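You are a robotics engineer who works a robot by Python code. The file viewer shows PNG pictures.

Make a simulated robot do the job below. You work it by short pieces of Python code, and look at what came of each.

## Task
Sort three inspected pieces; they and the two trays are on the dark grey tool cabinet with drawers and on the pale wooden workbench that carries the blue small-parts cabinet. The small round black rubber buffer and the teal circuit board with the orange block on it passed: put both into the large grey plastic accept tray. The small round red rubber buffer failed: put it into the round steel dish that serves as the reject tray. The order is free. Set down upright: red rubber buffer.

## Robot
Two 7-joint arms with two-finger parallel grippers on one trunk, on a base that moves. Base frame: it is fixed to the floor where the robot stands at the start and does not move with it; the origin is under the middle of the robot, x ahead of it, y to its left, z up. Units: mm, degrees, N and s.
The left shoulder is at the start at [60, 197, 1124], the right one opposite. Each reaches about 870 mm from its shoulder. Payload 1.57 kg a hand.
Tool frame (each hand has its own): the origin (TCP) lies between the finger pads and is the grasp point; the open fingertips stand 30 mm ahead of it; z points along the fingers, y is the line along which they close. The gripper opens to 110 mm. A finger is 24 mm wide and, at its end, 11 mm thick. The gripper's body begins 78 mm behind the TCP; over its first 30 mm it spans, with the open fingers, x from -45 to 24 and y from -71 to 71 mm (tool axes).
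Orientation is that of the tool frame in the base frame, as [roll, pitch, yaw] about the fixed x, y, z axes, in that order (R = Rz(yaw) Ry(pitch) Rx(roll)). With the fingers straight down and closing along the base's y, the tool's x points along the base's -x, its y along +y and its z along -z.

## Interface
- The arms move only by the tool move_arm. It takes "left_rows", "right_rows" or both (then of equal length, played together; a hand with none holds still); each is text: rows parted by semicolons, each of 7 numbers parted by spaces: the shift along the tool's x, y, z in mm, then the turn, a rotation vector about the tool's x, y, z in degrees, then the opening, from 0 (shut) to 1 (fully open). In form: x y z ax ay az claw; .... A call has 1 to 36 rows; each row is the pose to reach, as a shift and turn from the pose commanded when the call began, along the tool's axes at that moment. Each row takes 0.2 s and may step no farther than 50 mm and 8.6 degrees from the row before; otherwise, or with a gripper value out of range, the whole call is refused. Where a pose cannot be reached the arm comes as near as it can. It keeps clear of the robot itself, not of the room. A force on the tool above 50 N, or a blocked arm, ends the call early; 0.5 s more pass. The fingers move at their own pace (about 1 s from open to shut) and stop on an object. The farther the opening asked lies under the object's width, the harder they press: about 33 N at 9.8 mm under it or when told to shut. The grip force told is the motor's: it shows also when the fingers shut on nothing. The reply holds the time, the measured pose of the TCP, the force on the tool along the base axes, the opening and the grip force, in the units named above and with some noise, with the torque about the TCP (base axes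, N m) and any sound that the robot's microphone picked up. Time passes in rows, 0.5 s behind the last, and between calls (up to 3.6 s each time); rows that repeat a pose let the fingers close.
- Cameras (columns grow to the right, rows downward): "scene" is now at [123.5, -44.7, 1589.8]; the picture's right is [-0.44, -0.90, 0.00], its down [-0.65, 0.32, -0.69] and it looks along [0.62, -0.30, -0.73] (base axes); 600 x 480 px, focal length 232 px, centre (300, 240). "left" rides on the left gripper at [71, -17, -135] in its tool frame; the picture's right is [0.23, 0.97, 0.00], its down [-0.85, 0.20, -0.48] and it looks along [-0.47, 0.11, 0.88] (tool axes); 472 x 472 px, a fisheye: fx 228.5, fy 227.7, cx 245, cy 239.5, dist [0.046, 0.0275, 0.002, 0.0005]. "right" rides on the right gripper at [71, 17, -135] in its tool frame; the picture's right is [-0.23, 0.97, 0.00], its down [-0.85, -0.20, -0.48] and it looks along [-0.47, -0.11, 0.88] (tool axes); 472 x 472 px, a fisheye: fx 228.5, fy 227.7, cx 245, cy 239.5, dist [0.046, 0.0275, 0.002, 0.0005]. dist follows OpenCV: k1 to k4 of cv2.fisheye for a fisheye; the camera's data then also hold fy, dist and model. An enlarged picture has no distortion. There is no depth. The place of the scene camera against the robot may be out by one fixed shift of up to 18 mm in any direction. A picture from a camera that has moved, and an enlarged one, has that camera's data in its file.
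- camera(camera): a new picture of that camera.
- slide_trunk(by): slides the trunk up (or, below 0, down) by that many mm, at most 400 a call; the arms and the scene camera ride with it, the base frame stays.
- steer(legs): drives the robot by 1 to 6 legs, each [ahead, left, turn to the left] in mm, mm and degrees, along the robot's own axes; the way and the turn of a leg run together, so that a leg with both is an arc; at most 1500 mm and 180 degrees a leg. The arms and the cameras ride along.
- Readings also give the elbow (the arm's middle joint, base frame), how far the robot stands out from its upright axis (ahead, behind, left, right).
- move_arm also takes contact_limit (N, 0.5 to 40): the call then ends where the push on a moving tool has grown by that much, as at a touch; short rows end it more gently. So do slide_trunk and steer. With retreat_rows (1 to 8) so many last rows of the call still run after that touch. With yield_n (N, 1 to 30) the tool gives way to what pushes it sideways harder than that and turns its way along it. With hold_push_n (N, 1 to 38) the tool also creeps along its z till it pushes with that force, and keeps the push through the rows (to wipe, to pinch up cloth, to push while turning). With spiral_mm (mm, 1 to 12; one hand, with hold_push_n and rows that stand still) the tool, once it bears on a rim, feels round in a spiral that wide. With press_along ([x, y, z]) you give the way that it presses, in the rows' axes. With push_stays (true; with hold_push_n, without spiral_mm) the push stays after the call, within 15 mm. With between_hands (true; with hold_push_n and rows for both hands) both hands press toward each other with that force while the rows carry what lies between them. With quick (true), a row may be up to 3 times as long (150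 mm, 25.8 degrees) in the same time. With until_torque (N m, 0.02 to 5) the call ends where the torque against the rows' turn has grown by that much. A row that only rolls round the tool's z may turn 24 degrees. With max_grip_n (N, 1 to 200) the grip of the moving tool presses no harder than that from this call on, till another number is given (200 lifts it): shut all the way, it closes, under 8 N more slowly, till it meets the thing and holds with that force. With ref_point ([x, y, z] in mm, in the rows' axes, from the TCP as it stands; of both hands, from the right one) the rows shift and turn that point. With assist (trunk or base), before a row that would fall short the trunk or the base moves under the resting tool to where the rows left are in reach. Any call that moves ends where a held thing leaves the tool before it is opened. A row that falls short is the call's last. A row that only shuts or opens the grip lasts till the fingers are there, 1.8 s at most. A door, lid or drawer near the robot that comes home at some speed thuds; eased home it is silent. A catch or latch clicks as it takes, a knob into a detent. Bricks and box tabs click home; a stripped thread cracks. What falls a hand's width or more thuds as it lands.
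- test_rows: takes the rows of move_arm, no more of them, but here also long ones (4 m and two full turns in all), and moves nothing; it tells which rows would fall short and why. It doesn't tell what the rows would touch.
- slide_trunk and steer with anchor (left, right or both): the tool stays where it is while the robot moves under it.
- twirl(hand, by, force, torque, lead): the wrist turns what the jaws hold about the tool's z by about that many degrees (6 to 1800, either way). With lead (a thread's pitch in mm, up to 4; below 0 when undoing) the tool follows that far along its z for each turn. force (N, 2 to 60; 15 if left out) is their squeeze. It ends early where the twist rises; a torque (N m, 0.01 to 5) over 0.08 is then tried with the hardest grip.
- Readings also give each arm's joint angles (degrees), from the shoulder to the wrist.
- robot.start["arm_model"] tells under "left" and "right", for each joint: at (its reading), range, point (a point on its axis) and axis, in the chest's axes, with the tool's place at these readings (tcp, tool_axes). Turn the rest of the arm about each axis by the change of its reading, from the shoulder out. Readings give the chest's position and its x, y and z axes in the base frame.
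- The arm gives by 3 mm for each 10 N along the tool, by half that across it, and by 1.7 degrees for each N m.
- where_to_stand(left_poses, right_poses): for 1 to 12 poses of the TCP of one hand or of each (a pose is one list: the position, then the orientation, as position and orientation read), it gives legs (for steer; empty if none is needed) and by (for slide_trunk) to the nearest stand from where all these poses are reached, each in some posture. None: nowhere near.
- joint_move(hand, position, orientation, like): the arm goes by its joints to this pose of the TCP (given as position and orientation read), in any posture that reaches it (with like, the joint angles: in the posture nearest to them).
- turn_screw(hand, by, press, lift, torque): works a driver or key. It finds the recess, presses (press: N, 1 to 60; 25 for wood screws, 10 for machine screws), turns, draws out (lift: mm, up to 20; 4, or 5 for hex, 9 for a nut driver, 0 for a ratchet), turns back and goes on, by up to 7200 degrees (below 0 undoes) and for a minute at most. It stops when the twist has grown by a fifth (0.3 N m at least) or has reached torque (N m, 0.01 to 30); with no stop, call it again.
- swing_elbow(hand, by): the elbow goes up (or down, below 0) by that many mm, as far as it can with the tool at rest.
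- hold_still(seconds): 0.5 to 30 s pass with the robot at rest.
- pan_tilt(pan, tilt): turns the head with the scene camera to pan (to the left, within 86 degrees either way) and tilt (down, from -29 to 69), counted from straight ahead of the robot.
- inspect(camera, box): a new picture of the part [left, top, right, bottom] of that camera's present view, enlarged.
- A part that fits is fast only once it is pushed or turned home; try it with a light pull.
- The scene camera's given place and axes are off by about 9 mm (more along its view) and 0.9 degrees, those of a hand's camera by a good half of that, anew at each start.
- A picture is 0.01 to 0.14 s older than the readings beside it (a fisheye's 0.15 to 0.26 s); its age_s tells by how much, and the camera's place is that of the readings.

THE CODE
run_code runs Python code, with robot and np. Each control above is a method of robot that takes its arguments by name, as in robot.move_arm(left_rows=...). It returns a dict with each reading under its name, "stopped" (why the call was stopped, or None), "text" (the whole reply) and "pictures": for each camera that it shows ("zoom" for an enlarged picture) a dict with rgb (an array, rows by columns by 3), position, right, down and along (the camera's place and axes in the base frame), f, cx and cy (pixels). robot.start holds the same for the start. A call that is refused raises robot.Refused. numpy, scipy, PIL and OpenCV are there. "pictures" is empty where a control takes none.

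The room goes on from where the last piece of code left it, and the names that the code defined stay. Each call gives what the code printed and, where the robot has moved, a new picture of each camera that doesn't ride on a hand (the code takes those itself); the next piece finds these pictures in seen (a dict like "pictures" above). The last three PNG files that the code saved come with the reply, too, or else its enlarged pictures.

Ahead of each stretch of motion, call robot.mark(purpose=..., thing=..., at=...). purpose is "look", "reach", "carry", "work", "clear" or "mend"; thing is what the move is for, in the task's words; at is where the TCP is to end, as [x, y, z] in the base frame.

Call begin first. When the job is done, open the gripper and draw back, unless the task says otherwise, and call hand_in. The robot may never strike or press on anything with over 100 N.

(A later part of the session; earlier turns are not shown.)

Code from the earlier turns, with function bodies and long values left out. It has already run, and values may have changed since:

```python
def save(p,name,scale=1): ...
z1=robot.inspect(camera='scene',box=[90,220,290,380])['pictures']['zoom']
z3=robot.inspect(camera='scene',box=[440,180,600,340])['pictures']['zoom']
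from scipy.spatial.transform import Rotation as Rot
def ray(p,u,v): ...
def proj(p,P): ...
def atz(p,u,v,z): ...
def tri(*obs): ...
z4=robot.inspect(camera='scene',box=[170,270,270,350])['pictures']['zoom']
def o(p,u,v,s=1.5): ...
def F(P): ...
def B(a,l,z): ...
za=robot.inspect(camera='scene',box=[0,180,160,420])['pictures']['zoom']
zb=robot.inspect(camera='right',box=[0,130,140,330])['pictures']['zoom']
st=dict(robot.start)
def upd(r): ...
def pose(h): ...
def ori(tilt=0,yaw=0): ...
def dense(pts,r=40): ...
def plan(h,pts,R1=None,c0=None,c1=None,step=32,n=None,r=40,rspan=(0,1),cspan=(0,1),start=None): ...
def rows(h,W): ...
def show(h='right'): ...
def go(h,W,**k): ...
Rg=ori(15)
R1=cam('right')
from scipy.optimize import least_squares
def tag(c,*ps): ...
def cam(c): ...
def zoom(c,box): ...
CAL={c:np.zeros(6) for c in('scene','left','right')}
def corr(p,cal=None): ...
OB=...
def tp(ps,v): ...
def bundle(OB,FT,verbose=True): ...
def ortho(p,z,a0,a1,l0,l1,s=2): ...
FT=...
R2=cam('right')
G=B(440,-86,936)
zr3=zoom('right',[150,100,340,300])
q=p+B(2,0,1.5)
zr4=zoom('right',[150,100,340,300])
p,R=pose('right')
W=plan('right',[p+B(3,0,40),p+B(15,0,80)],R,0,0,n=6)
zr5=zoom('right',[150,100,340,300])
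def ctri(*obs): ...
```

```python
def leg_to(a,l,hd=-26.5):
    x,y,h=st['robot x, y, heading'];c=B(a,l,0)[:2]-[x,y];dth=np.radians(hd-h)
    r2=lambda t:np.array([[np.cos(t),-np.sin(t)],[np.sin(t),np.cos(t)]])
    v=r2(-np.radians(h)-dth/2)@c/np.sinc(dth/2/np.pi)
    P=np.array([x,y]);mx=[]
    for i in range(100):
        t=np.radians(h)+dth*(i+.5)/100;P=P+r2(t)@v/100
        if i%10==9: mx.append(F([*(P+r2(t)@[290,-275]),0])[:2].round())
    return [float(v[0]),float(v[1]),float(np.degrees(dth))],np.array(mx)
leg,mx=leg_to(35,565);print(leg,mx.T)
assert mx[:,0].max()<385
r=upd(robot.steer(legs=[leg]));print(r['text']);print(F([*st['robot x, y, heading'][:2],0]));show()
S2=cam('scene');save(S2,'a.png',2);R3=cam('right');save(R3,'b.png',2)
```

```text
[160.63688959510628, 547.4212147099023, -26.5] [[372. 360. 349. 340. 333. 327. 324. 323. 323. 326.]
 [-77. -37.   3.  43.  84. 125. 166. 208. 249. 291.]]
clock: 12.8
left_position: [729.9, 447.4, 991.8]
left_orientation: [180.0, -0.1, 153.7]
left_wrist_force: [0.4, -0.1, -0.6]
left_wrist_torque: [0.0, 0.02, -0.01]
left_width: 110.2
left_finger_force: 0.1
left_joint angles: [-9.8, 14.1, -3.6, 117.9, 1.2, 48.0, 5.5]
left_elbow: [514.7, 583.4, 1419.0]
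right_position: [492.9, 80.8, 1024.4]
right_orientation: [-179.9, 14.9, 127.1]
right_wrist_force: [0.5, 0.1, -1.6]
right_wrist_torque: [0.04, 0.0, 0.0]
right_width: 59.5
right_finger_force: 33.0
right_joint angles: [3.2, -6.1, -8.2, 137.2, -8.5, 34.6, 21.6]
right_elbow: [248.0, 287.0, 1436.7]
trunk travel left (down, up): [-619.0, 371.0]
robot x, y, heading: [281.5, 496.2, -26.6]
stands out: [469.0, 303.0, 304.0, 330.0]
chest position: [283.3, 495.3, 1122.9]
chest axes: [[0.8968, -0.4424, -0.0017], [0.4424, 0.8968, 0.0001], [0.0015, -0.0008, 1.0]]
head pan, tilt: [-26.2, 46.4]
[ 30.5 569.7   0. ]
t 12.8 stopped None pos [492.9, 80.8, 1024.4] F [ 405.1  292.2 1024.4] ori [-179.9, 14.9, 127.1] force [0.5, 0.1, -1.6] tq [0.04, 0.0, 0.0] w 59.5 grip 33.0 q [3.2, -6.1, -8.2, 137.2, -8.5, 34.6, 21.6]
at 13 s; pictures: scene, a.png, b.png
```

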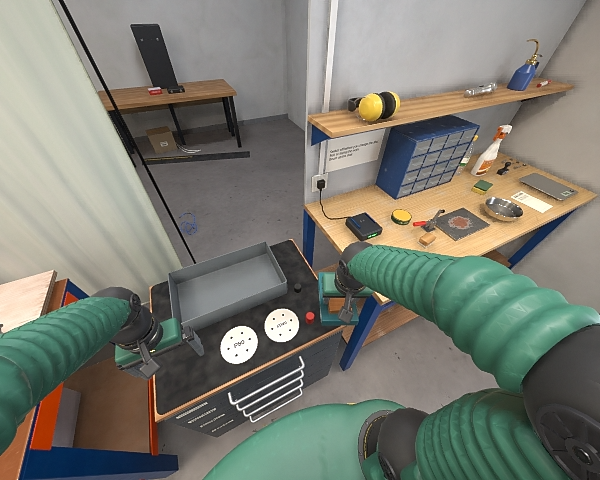

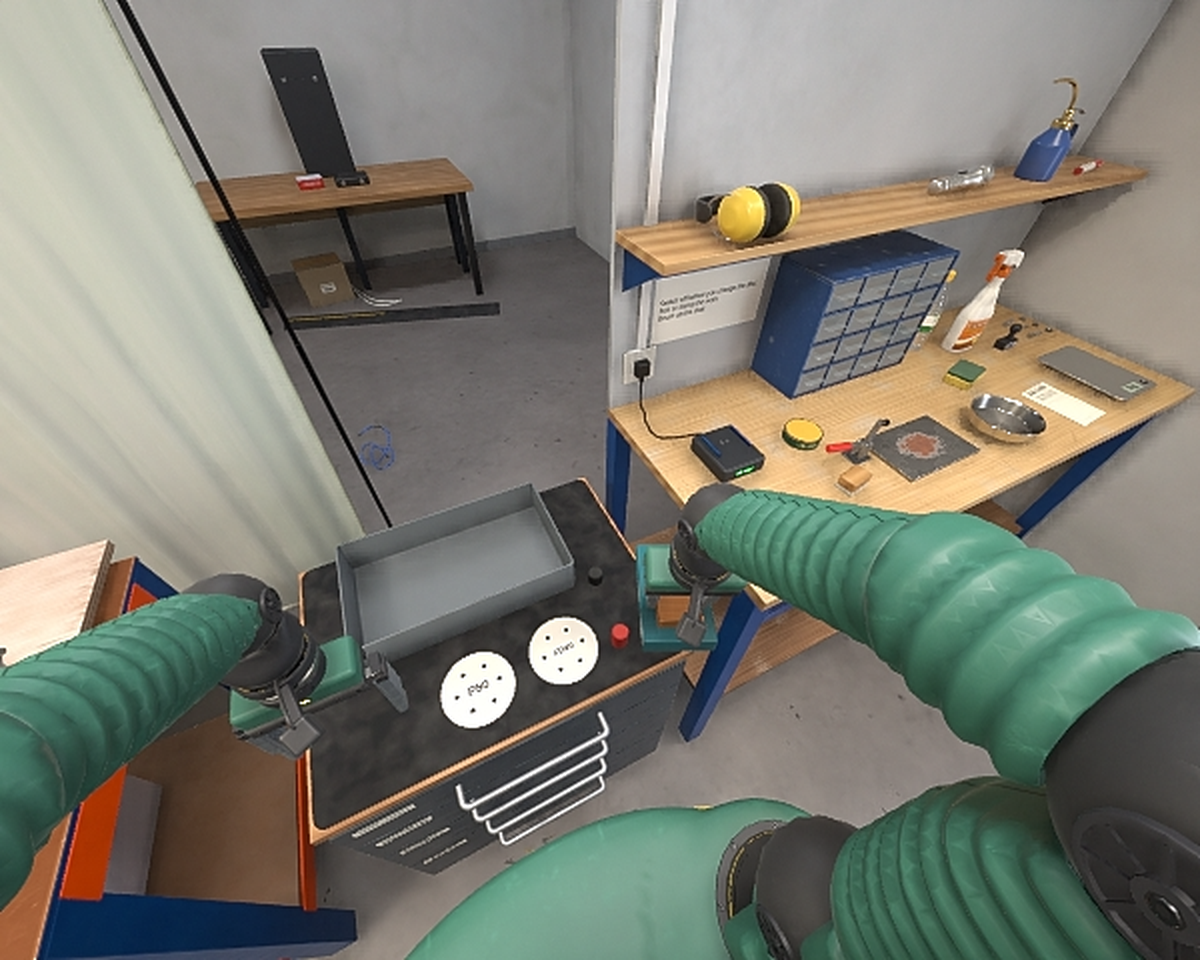

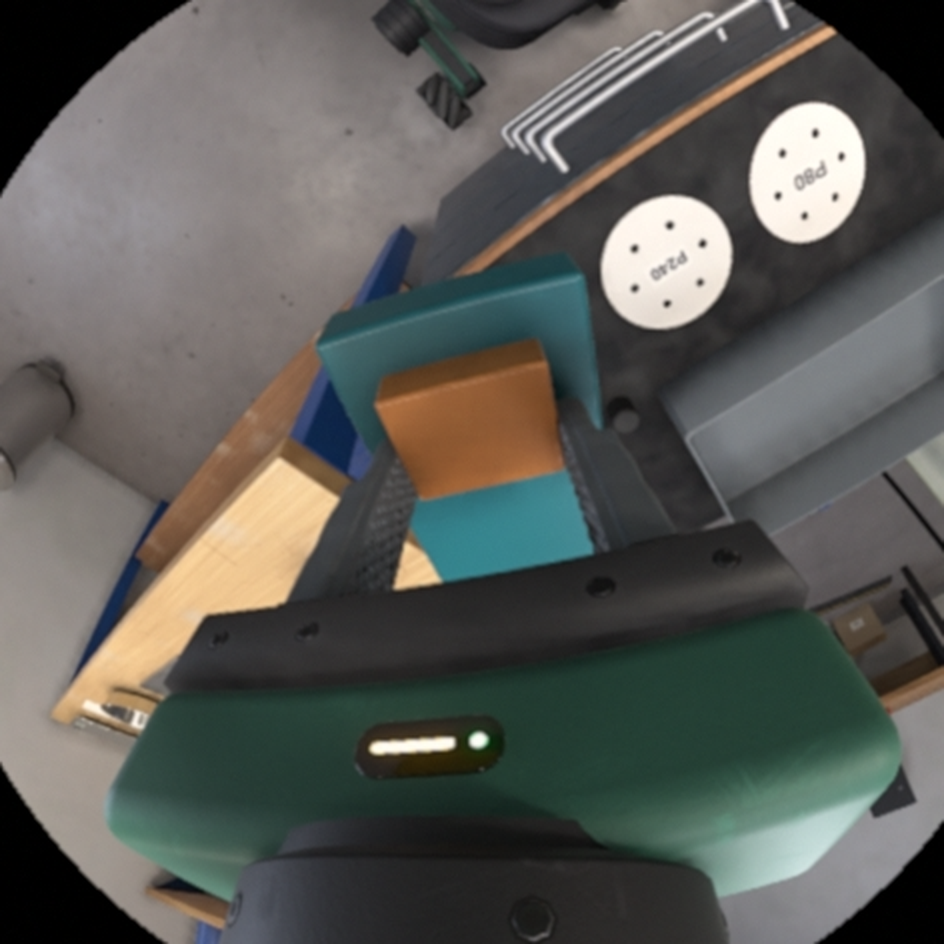

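```python
y1=zoom('scene',[160,230,330,370]);save(y1,'a.png',2)
y2=zoom('scene',[400,160,540,260]);save(y2,'b.png',2)
y3=zoom('right',[280,80,440,280]);save(y3,'c.png',2)
```

```text
at 13 s; pictures: a.png, b.png, c.png
```

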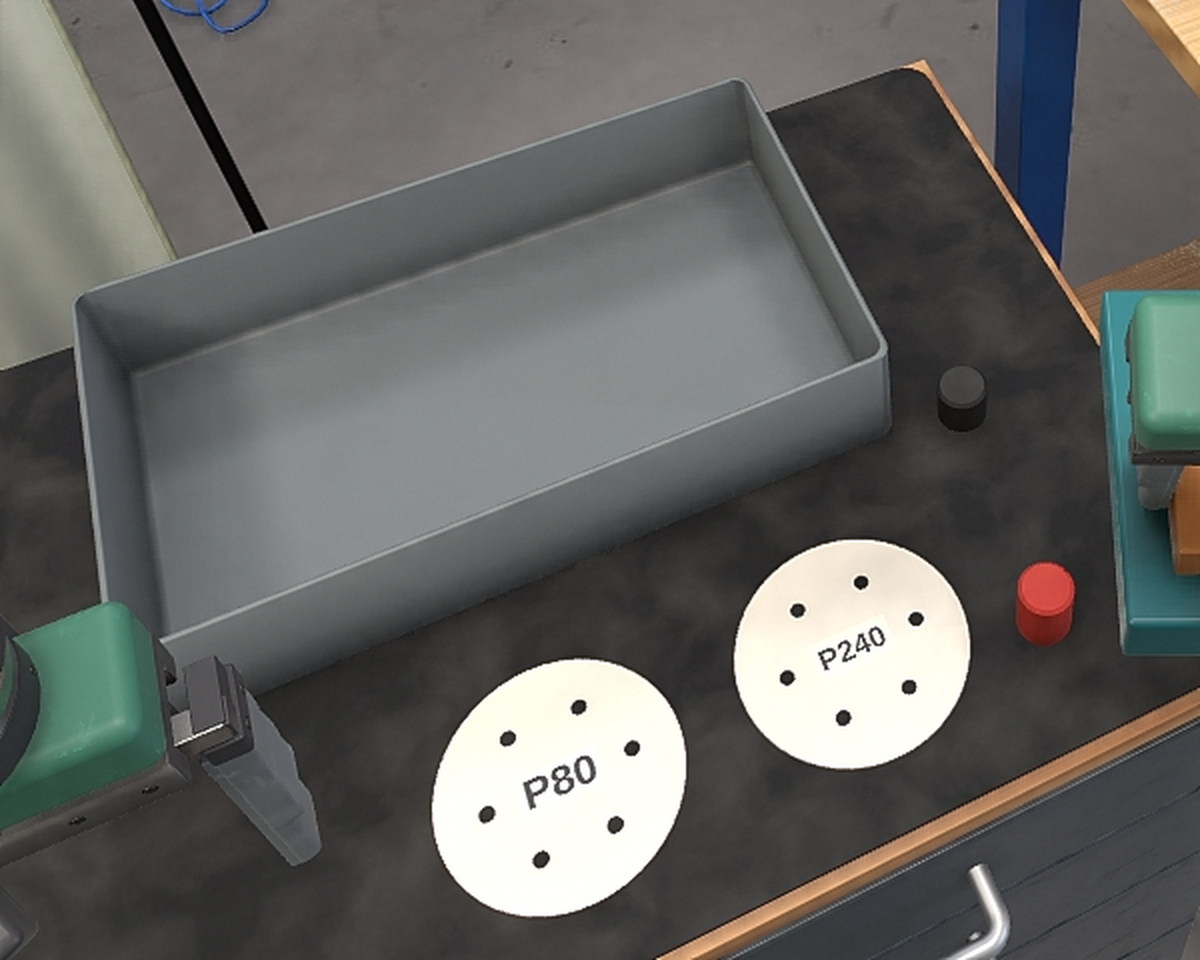

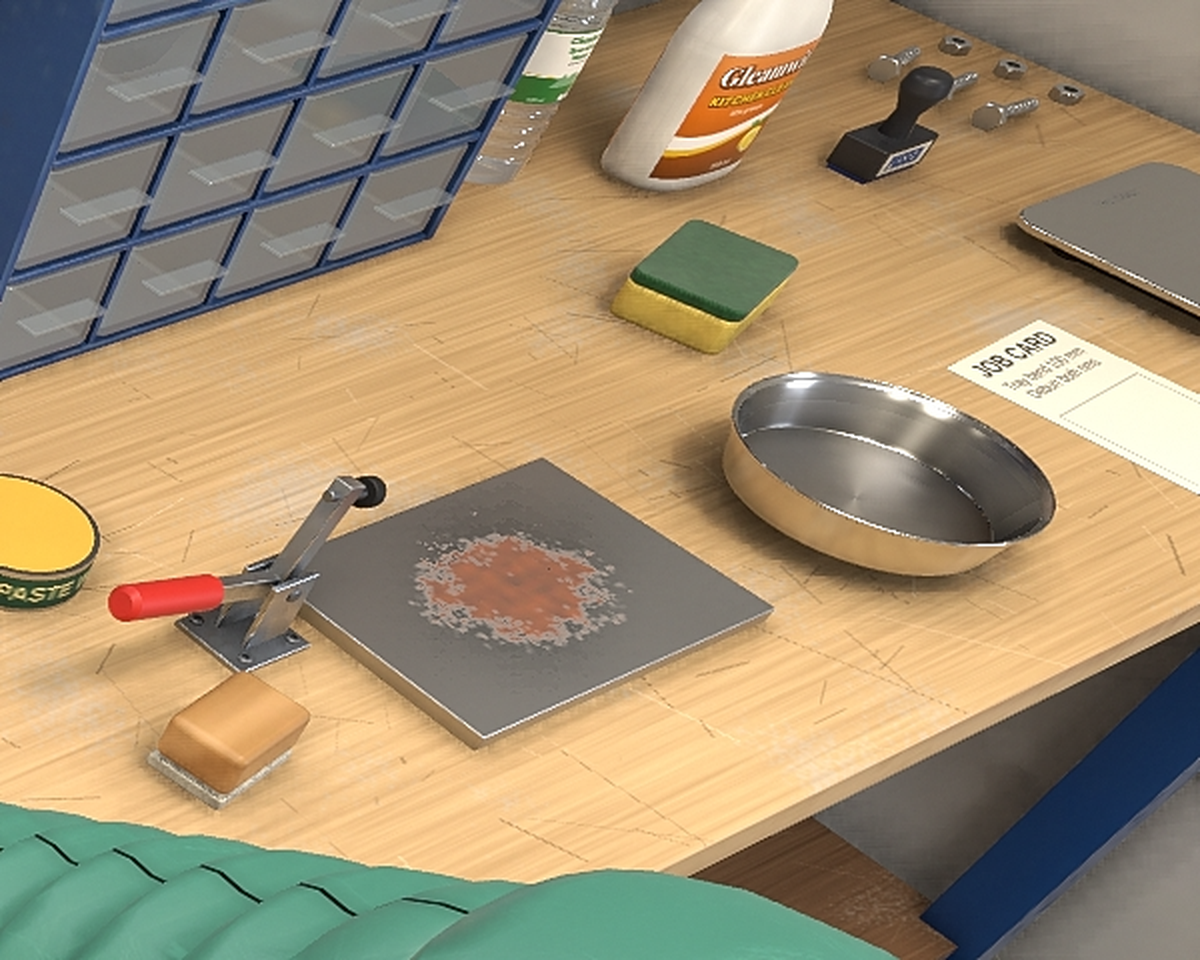

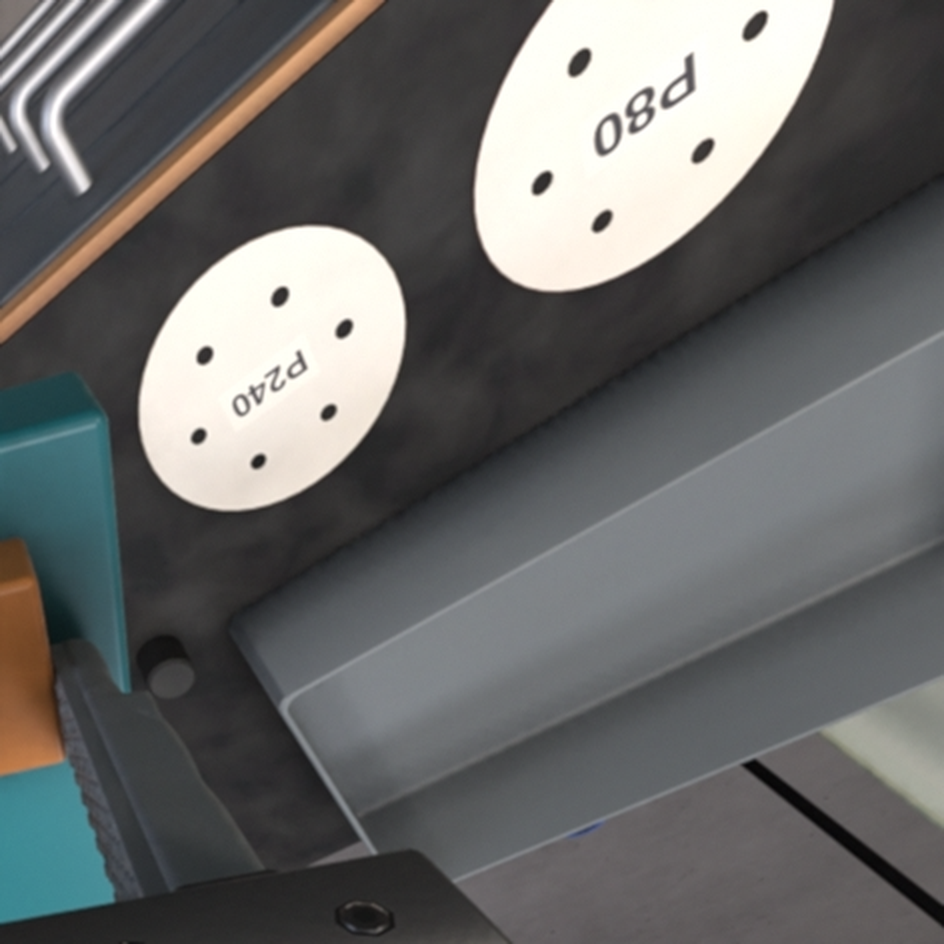

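```python
for p in (y1,y2,y3,S2,R3): p['stand']=1
OB.update({
'h1':[o(z4,276,445),o(y1,916,619,2),o(y3,198,436,2)],
'h2':[o(z4,205,521),o(y1,909,687,2),o(y3,205,355,2)],
'h3':[o(y1,843,718,2),o(y3,280,296,2)],
'h4':[o(z4,95,442),o(y1,787,678,2),o(y3,344,328,2)],
'h5':[o(z4,167,370),o(y1,797,610,2),o(y3,328,412,2)],
'h6':[o(z4,255,371),o(y1,861,582,2),o(y3,258,461,2)],
'g1':[o(y1,632,748,2),o(y3,542,182,2),(z1,203,296.5)],
'g2':[o(y1,615,824,2),o(y3,580,62,2)],
'g4':[o(y1,487,814,2),o(y3,755,25,2)],
'g6':[o(y1,578,707,2),o(y3,602,220,2),(z1,199.5,272)],
'red':[o(z4,385,478),o(y1,1046,588,2)],
'rimNR':[o(z4,379,103),o(y1,883,351,2),o(y3,285,706,2)],
'rimFR':[(z1,408,52),o(y1,742,81,2)],
'rimFL':[(z1,141,50),o(y1,77,299,2)],
'flFR':[(z1,395,87),o(y1,751,162,2)],
'flFL':[(z1,165,85),o(y1,133,374,2)],
'cabFR':[(z1,517,73),o(y1,923,60,2)],
'card':[(z3,473,331),o(y2,947,367,2)],
'card2':[(z3,572,329),o(y2,1040,319,2)],
'bluecab':[(z3,231,184),o(y2,431,238,2)],
'clamp':[o(zb,165,522),o(y2,337,489,2)],
'clamph':[o(zb,447,529),o(y2,123,602,2)],
})
OB['black']+= [o(y1,962,386,2),o(y3,171,678,2)]
OFF={0:np.zeros(3)};CUR=1
def corr(p,cal=None,off=None):
    e=(cal or CAL)[p['cam']];M=np.c_[p['right'],p['down'],p['along']]
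    q=dict(p);pos=p['position']+M@e[:3];M2=M@Rot.from_rotvec(e[3:],degrees=True).as_matrix()
    k=p.get('stand',0)
    if k!=CUR:
        f=(off or OFF)[k];t=np.radians(f[2]);Rz=np.array([[np.cos(t),-np.sin(t),0],[np.sin(t),np.cos(t),0],[0,0,1]]);pos=Rz@pos+[f[0],f[1],0];M2=Rz@M2
    q['position']=pos;q['right'],q['down'],q['along']=M2.T;return q
def bundle2(OB,FT,KZ,verbose=True):
    names=list(OB);x0=np.r_[CAL['scene'],CAL['right'],0,0,0,11,np.concatenate([tri(*OB[n])[0] for n in names])]
    pics={id(ob[0]):ob[0] for n in names for ob in OB[n]}
    loc={}
    for n in names:
        for j,ob in enumerate(OB[n]):
            p=ob[0];loc[n,j]=np.linalg.solve(np.c_[p['right'],p['down'],p['along']],ray(*ob)[1])
    idx=np.array([i for i,n in enumerate(names) for ob in OB[n]]);LC=np.array([loc[n,j] for n in names for j in range(len(OB[n]))]);pk=list(pics);pi=np.array([pk.index(id(ob[0])) for n in names for ob in OB[n]])
    def res(x):
        cal={'scene':x[:6],'right':x[6:12]};off={0:x[12:15]};P=x[16:].reshape(-1,3)
        r=[x[:6]/[7,7,9,.6,.6,.6],x[6:12]/[3,3,4,.35,.35,.35],x[12:15]/[5,5,.3]]
        qs=[corr(pics[k],cal,off) for k in pk];O=np.array([q['position'] for q in qs]);M=np.array([np.c_[q['right'],q['down'],q['along']] for q in qs])
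        d=np.einsum('nij,nj->ni',M[pi],LC);w=P[idx]-O[pi];r.append((np.cross(w,d)/np.hypot(.8,.0018*np.linalg.norm(w,axis=1))[:,None]).ravel())
        for ps,sx,y,ob in FT:
            oo,dd=ray(corr(ob[0],cal,{0:np.zeros(3)}),ob[1],ob[2]);r.append(np.cross(tp(ps,[sx*x[15],y,30])-oo,dd)*.7)
        r.append(np.array([(P[names.index(n),2]-z)/1.5 for n,z in KZ.items()]))
        return np.concatenate(r)
    so=least_squares(res,x0,loss='soft_l1');x=so.x
    CAL.update({'scene':x[:6],'right':x[6:12]});OFF[0]=x[12:15]
    PT={n:x[16+3*i:19+3*i] for i,n in enumerate(names)}
    if verbose:
        print('cost',so.cost,'tip half',x[15],OFF);print({k:v.round(2).tolist() for k,v in CAL.items()})
        for n in names: print(n,F(PT[n]),tri(*[(corr(ob[0]),ob[1],ob[2]) for ob in OB[n]])[1])
    return PT
PT=bundle2(OB,FT,{'bNR':910,'bNL':910,'bFL':910})
```

```text
cost 16.76021925752048 tip half 11.23599021679031 {0: array([-0.3,  0.7, -0.1])}
{'scene': [-6.29, -3.79, 11.89, -0.03, 0.23, -0.22], 'left': [0.0, 0.0, -0.0, 0.0, -0.0, -0.0], 'right': [1.02, -0.97, -2.37, -0.37, -0.18, 0.32]}
bcorner [391.8 106.6 875.7] [1.1, 1.3, 0.3, 1.0]
black [627.9 308.7 776.1] [1.4, 1.4, 1.8, 0.5, 1.2]
oNL0 [454.3 -84.8 918.6] [0.2, 0.2]
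oNR0 [ 452.4 -143.5  923.4] [0.0, 0.0]
bNL0 [435.7 -64.8 896.6] [0.1, 0.1]
bNR0 [ 432.7 -163.4  902. ] [0.4, 0.4]
bNLb0 [434.5 -65.  871.1] [0.5, 0.5]
bNRb0 [ 433.6 -164.6  871.1] [0.2, 0.2]
batNR [495.9  -8.7 908.7] [1.3, 0.3, 1.2]
batFR [533.   -2.5 909.9] [1.3, 0.5, 1.7]
batNL [487.2  37.5 907.3] [1.0, 0.4, 1.2]
oNR [ 409.6 -115.   931.9] [0.6, 0.3, 0.4]
oNL [409.3 -57.3 932.3] [0.6, 0.5, 0.7]
oFL [457.9 -56.8 930.3] [0.4, 0.3, 0.7]
oFR [ 457.9 -115.   931.6] [0.3, 0.3, 0.1]
bNR [ 391.9 -134.7  910.2] [0.7, 0.3, 0.6]
bNL [390.7 -38.1 910.1] [0.7, 1.0, 0.9]
oNLb [409.6 -57.5 913.1] [0.5, 0.3, 0.6]
oNRb [ 409.2 -115.   914.8] [0.2, 0.0, 0.1]
bNLb [390.3 -38.9 882.7] [0.5, 0.6, 1.0]
bNRb [ 390.4 -133.8  886.2] [0.9, 0.5, 0.7]
bFR [ 545.2 -133.7  912.1] [0.1, 0.1]
bFL [546.9 -37.1 909.9] [1.0, 1.0]
h1 [518.9 387.5 752.8] [0.4, 0.8, 0.4]
h2 [486.6 406.5 753.7] [0.4, 0.7, 0.6]
h3 [486.5 443.4 754.3] [0.4, 0.4]
h4 [519.  461.9 753.4] [0.1, 0.5, 0.4]
h5 [551.8 443.3 752.2] [0.4, 0.8, 0.4]
h6 [551.3 406.  752.8] [0.4, 0.8, 0.4]
g1 [519.7 546.  753.1] [0.6, 0.7, 0.6]
g2 [488.4 564.9 752. ] [0.3, 0.3]
g4 [521.5 621.  750.4] [0.3, 0.3]
g6 [552.7 565.  751.6] [0.7, 0.8, 0.7]
red [489.5 324.9 789.5] [0.5, 0.5]
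rimNR [633.  354.  835.3] [1.5, 0.6, 1.0]
rimFR [864.  352.6 832.7] [1.3, 1.3]
rimFL [865.6 752.2 832.8] [0.1, 0.1]
flFR [816.2 366.4 809.1] [0.5, 0.5]
flFL [860.4 748.7 759.9] [0.0, 0.0]
cabFR [909.2 205.1 741.2] [0.4, 0.4]
card [ 581.  -891.2  871. ] [0.2, 0.2]
card2 [  602.4 -1051.2   843.8] [0.5, 0.5]
bluecab [ 817.7 -729.7  869.4] [0.7, 0.7]
clamp [ 590.3 -327.1  968.6] [0.0, 0.0]
clamph [ 591.8 -202.9  942.9] [0.3, 0.3]
at 13 s; pictures: none, as the robot has not moved
```

```python
T=B(712,520,817)
robot.mark(purpose='carry',thing='teal circuit board with the orange block',at=T.round(0).tolist())
W=plan('right',[B(708,517,965),B(712,520,915)],Rg,0,0,step=40,rspan=(0,.85))
t=robot.test_rows(right_rows=rows('right',W));print(len(W),t['text'])
if 'every row' in t['text']:
    go('right',W)
    R4=cam('right');save(R4,'a.png',2);y4=zoom('scene',[160,230,330,370]);save(y4,'b.png',2)
```

```text
15 every row is in reach
t 16.9 stopped None pos [869.1, 147.5, 915.3] F [712.  519.8 915.3] ori [-179.6, 15.2, 153.6] force [-0.7, -0.6, -1.8] tq [0.02, -0.02, -0.02] w 59.5 grip 32.7 q [-12.7, 57.3, 4.0, 60.0, -10.0, 48.3, 20.4]
at 17 s; pictures: scene, a.png, b.png
```

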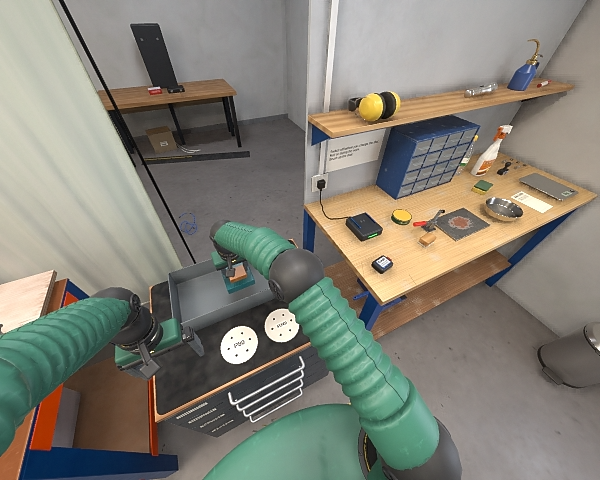

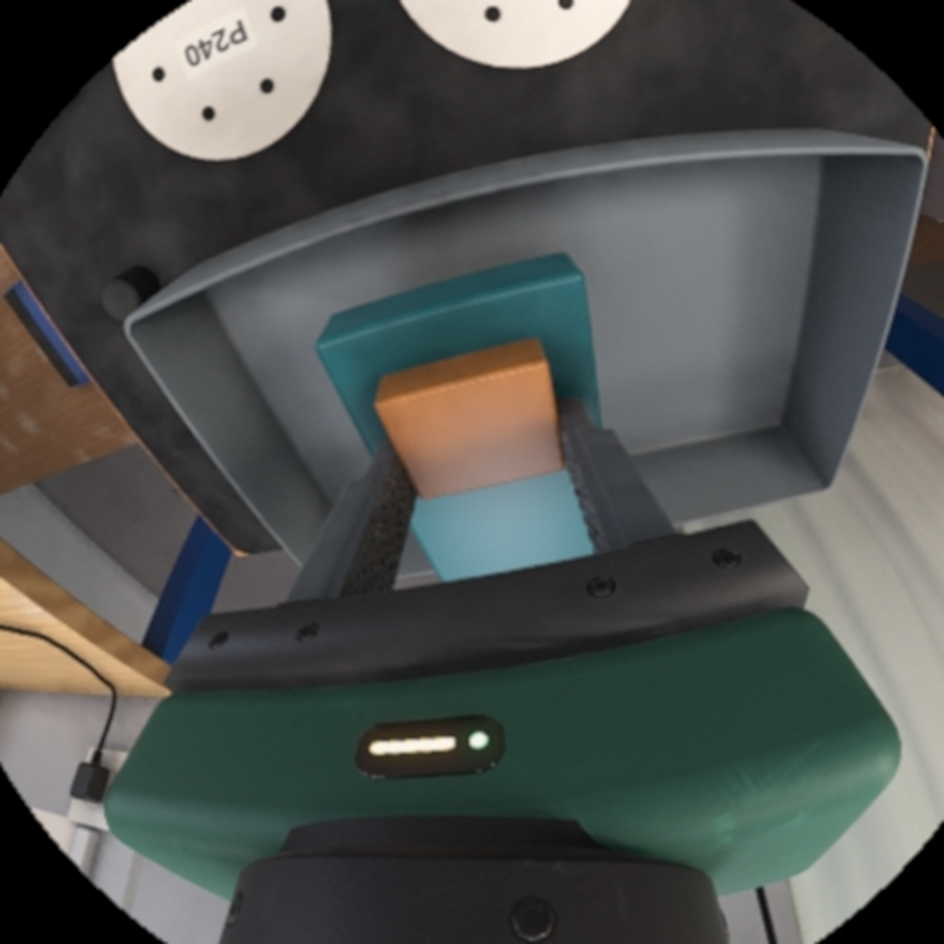

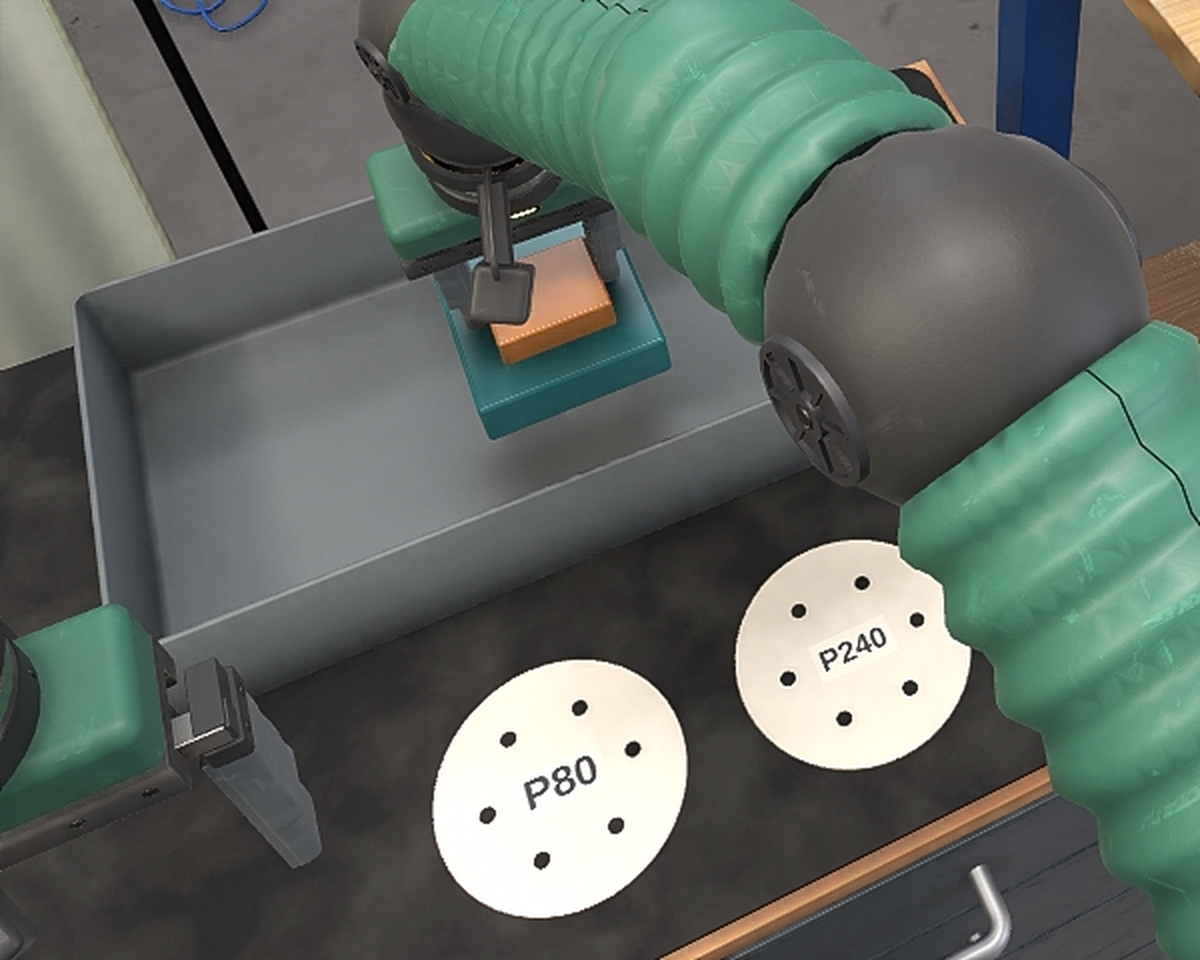

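```python
def cam(c):
    p=robot.camera(camera=c)['pictures'][c];p['cam']=c;p['stand']=CUR;return p
def zoom(c,box):
    p=robot.inspect(camera=c,box=[int(b) for b in box])['pictures']['zoom'];p['cam']=c;p['stand']=CUR;return p
R4['stand']=1
for n,(u,v) in {'h1':(158,74),'h4':(278,14),'h5':(267,86),'h6':(208,113),'g6':(492,14),'black':(120,300),'rimNR':(128,324),'rimFL':(830,486),'flFL':(781,425)}.items():
    print(n,proj(corr(R4),PT[n])*2+.5,(u,v));OB[n].append(o(R4,u,v,2));print('   ',ctri(*OB[n]))
W=plan('right',[B(712,520,832)],Rg,0,0,n=6)
go('right',W)
if not st['stopped']:
    W=plan('right',[B(712,520,808)],Rg,0,0,n=8)
    go('right',W,contact_limit=3.5)
save(cam('right'),'a.png',2);save(zoom('scene',[160,230,330,370]),'b.png',2)
```

```text
h1 [151.9  69.6] (158, 74)
    (array([520.9, 387.8, 749.4]), [1.3, 1.3, 0.4, 0.8])
h4 [270.7   7.1] (278, 14)
    (array([521.4, 462.9, 749.1]), [1.3, 1.5, 0.5, 1.0])
h5 [261.6  81.1] (267, 86)
    (array([553.9, 444. , 749.1]), [1.4, 1.2, 0.4, 0.9])
h6 [202.4 108.9] (208, 113)
    (array([553.3, 406.4, 749.6]), [1.2, 1.3, 0.3, 0.8])
g6 [488.9   7.8] (492, 14)
    (array([554.5, 566.3, 749. ]), [1.1, 0.5, 1.7, 1.1])
black [121.  301.2] (120, 300)
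    (array([627.5, 308.5, 776.4]), [1.3, 1.4, 1.9, 0.4, 1.2, 0.6])
rimNR [121.3 325.2] (128, 324)
    (array([634.7, 354.1, 832.2]), [1.5, 1.1, 1.4, 1.0])
rimFL [828.4 483.6] (830, 486)
    (array([864.3, 751.3, 835. ]), [0.8, 0.7, 1.1])
flFL [781.2 420.7] (781, 425)
    (array([860.9, 748.2, 761.1]), [1.2, 1.2, 2.4])
t 18.5 stopped None pos [868.6, 147.6, 831.9] F [711.5 519.7 831.9] ori [179.8, 15.0, 153.6] force [-0.4, 0.3, -1.6] tq [0.0, 0.01, 0.02] w 59.5 grip 32.8 q [-12.9, 66.2, 3.3, 59.0, -10.1, 40.5, 21.0]
t 20.3 stopped stopped in row 7 (right hand): the force on the tool changed by as much as was asked; the commanded pose now lies on the row's line, as far along as the tool got pos [870.4, 148.0, 817.9] F [712.9 520.8 817.9] ori [179.9, 15.0, 153.6] force [-0.9, 0.1, -0.2] tq [0.0, 0.07, 0.03] w 59.5 grip 32.8 q [-13.1, 68.1, 3.1, 57.8, -10.2, 39.8, 21.1]
at 20 s; pictures: scene, a.png, b.png
```

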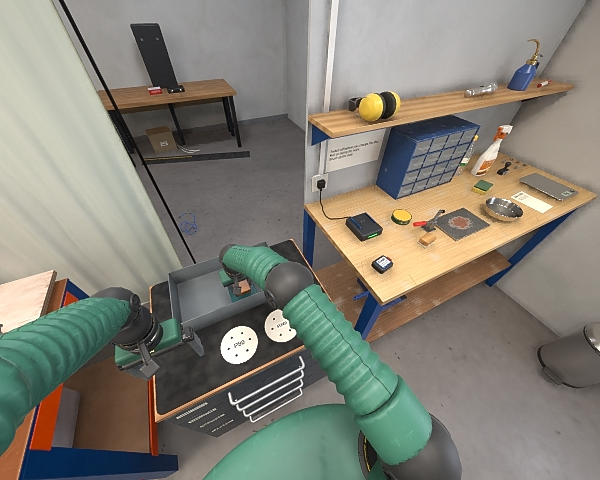

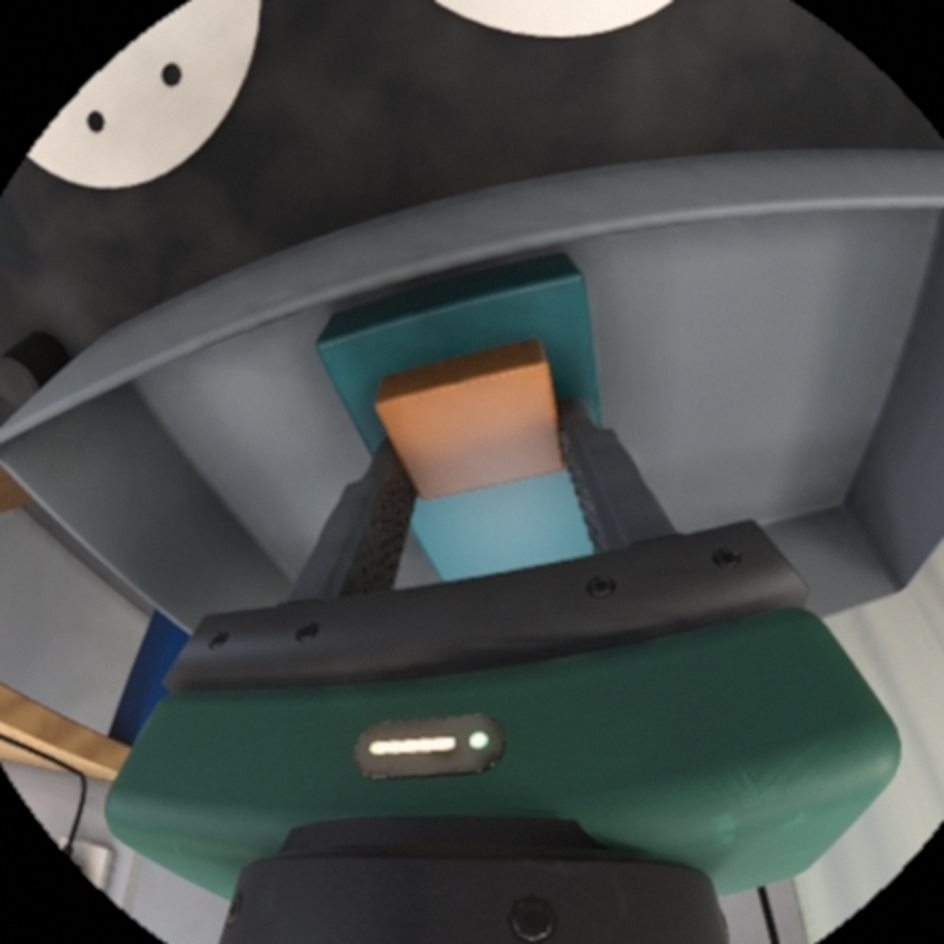

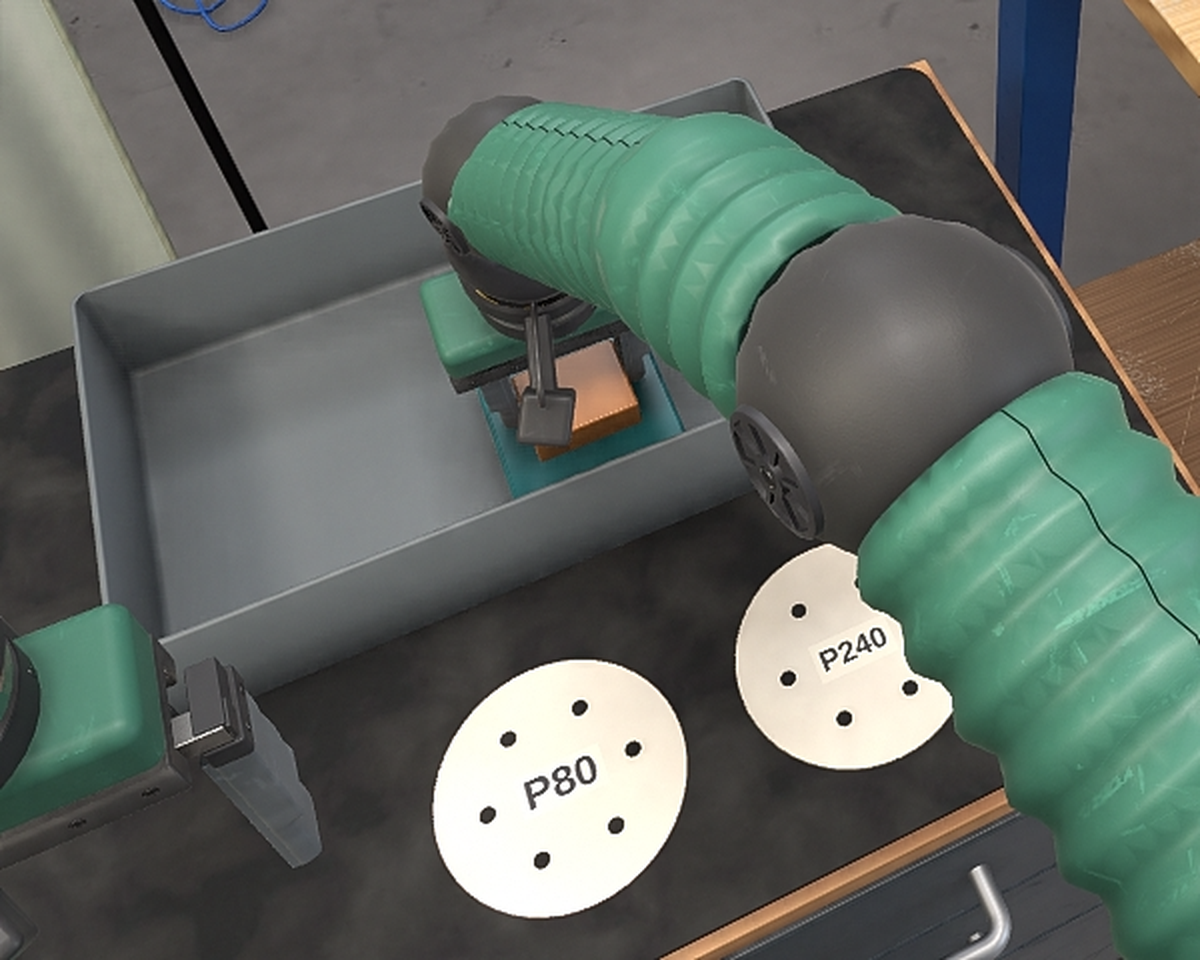

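```python
p,R=pose('right')
Rb=ori(15,50);zb_=Rb.apply([0,0,1])
Gb=B(627.5,308.5,767)-zb_*20.7
robot.mark(purpose='clear',thing='teal circuit board with the orange block',at=(p+B(-5,0,75)).round(0).tolist())
go('right',[(p,R,0.70)])
print(st['right_width'])
W=plan('right',[p+B(-4,0,85),Gb+B(0,0,115),Gb+B(0,0,88)],Rb,0.70,0.48,step=36,r=35,rspan=(.15,.95),cspan=(.3,.9))
t=robot.test_rows(right_rows=rows('right',W));print(len(W),t['text'])
if 'every row' in t['text'] and st['right_width']>70:
    robot.mark(purpose='reach',thing='small round black rubber buffer',at=Gb.round(0).tolist())
    go('right',W)
    R5=cam('right');save(R5,'a.png',2);y5=zoom('right',[170,120,330,280]);save(y5,'b.png',2)
    print(proj(corr(y5),PT['black'])*2+.5,proj(corr(R5),PT['red'])*2+.5)
    save(zoom('scene',[160,230,330,370]),'c.png',2)
```

```text
t 20.9 stopped None pos [870.0, 148.0, 816.7] F [712.6 520.6 816.7] ori [179.9, 14.9, 153.6] force [-0.6, 0.1, 1.0] tq [0.04, 0.0, 0.01] w 76.6 grip 0.1 q [-13.2, 68.2, 3.1, 57.5, -10.2, 40.0, 21.2]
76.6
15 every row is in reach
t 24.8 stopped None pos [692.4, -3.4, 877.1] F [621.2 305.9 877.1] ori [179.8, 14.9, -156.6] force [0.7, 0.2, -0.5] tq [0.03, -0.01, -0.02] w 53.5 grip 0.0 q [32.3, 51.5, 28.2, 86.8, -13.1, 39.3, -54.9]
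[390.2 386.7] [695.7 167.8]
at 25 s; pictures: scene, a.png, b.png, c.png
```

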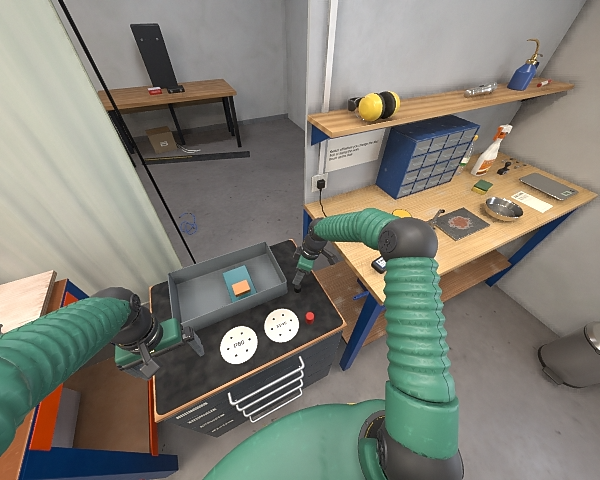

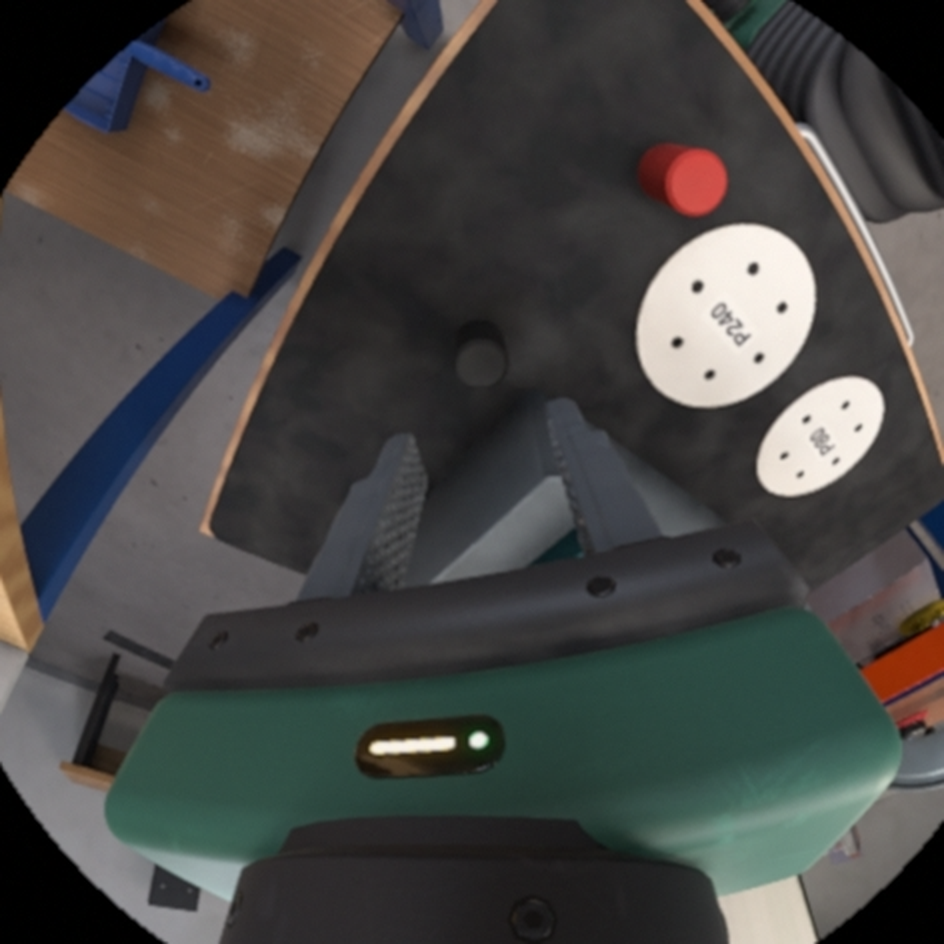

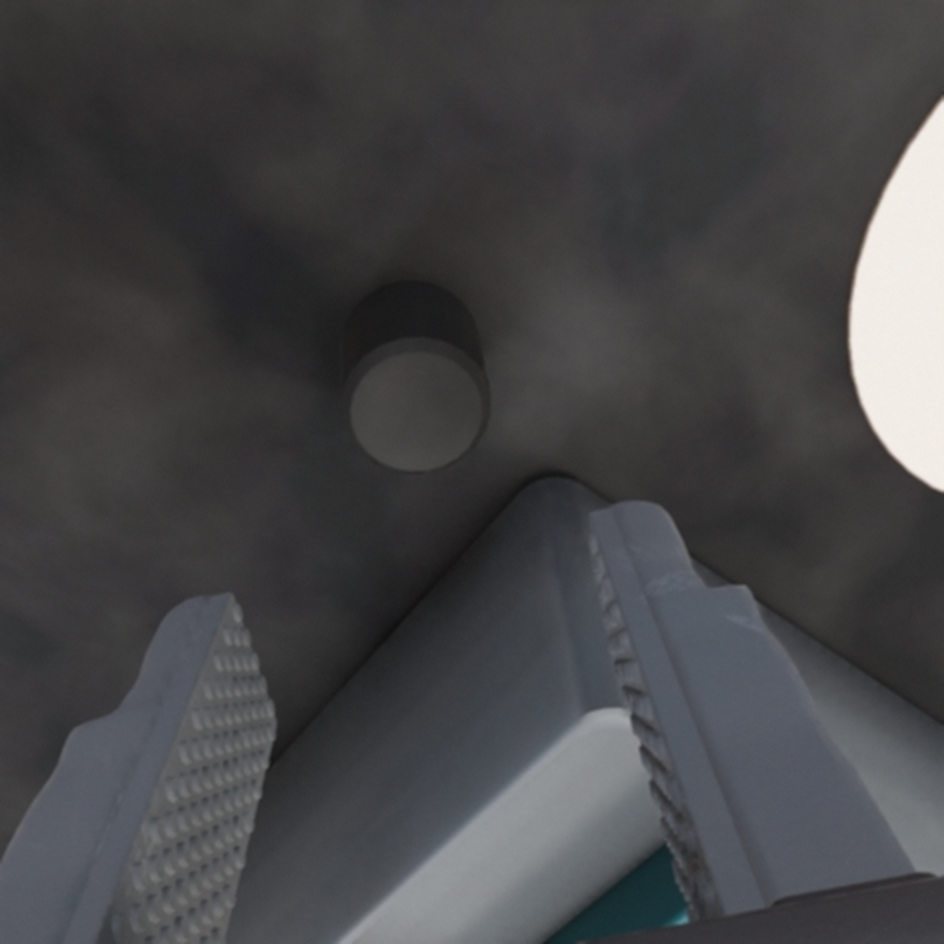

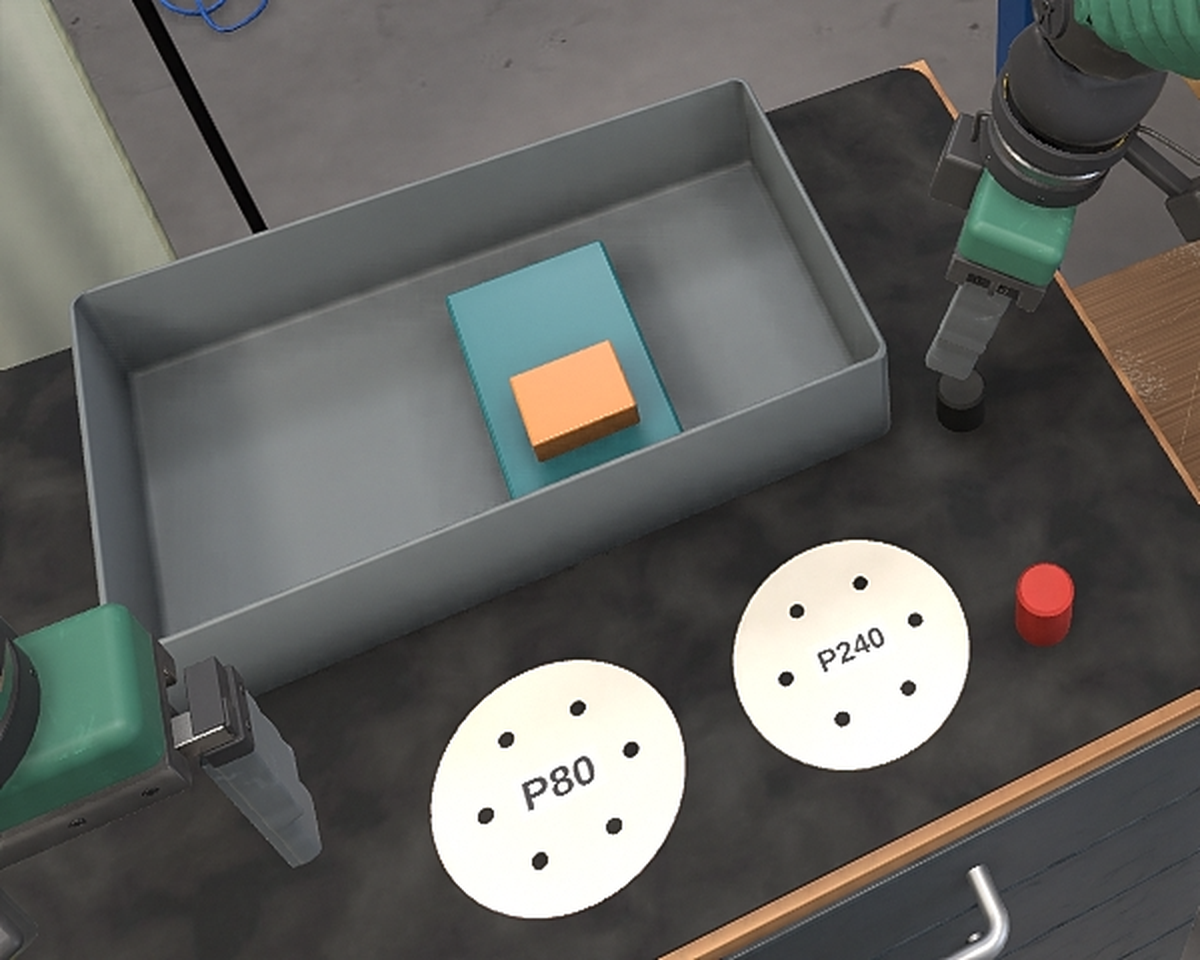

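```python
for n,(u,v) in {'h1':(697,286.5),'h2':(753,268),'h3':(782,307),'h4':(759,358),'h5':(709.5,374.5),'h6':(677,342.5),'g1':(806,419),'g6':(784.5,455.5),'red':(696,184)}.items(): OB[n].append(o(R5,u,v,2))
OB['black']=[x for x in OB['black'] if x[0] is not R1 and x[0] is not R2]+[o(y5,416,411,2)]
OB['rimNR'].append(o(y5,597,712,2))
PT=bundle2(OB,FT,{'bNR':910,'bNL':910,'bFL':910},False)
print({k:v.round(2).tolist() for k,v in CAL.items()},OFF)
for n in('black','red','rimNR','h1','h2','h4','h6','bcorner'): print(n,ctri(*OB[n]))
print('near view only',F(atz(corr(y5),*o(y5,416,411,2)[1:],PT['black'][2])),F(atz(*o(y5,416,411,2),PT['black'][2])))
print('dia',np.linalg.norm(atz(*o(y5,345,405,2),777)-atz(*o(y5,490,405,2),777)))
```

```text
{'scene': [-7.57, -4.18, 5.46, -0.01, 0.13, -0.13], 'left': [0.0, 0.0, -0.0, 0.0, -0.0, -0.0], 'right': [2.02, -1.36, -6.71, -0.32, 0.01, 0.46]} {0: array([ 1.2, -0.5, -0.1])}
black (array([624.6, 313.1, 781. ]), [1.6, 1.2, 0.7, 0.9, 1.3])
red (array([489.4, 329.2, 791.4]), [0.7, 0.6, 1.1])
rimNR (array([632.8, 357.7, 836. ]), [0.6, 1.2, 1.7, 1.7, 1.0])
h1 (array([519.2, 391.8, 754. ]), [0.3, 0.8, 0.6, 0.3, 0.4])
h2 (array([486.8, 410.7, 754.4]), [0.3, 0.9, 0.8, 0.5])
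h4 (array([519.7, 466.6, 754.2]), [0.6, 0.7, 0.7, 0.7, 0.4])
h6 (array([551.5, 410.3, 754.4]), [0.2, 0.7, 0.6, 0.2, 0.2])
bcorner (array([390.3, 108. , 879.6]), [0.9, 0.4, 0.5, 1.0])
near view only [624.4 314.3 781.4] [627.3 313.5 781.4]
dia 28.206228665662383
at 25 s; pictures: none, as the robot has not moved
```

```python
Gb=B(624.8,313.8,769.5)-zb_*20.7
robot.mark(purpose='reach',thing='small round black rubber buffer',at=Gb.round(0).tolist())
W=plan('right',[Gb],Rb,0.48,0.48,n=7)
go('right',W)
y6=zoom('right',[170,120,330,280]);save(y6,'a.png',2)
print(proj(corr(y6),PT['black'])*2+.5)
```

```text
t 26.6 stopped None pos [694.6, -1.2, 790.2] F [622.2 308.9 790.2] ori [-179.8, 15.5, -156.7] force [0.3, 0.1, 0.5] tq [0.01, -0.01, 0.01] w 53.5 grip 0.1 q [30.1, 62.4, 25.1, 84.2, -15.4, 30.6, -55.7]
[427.5 684.8]
at 27 s; pictures: scene, a.png
```

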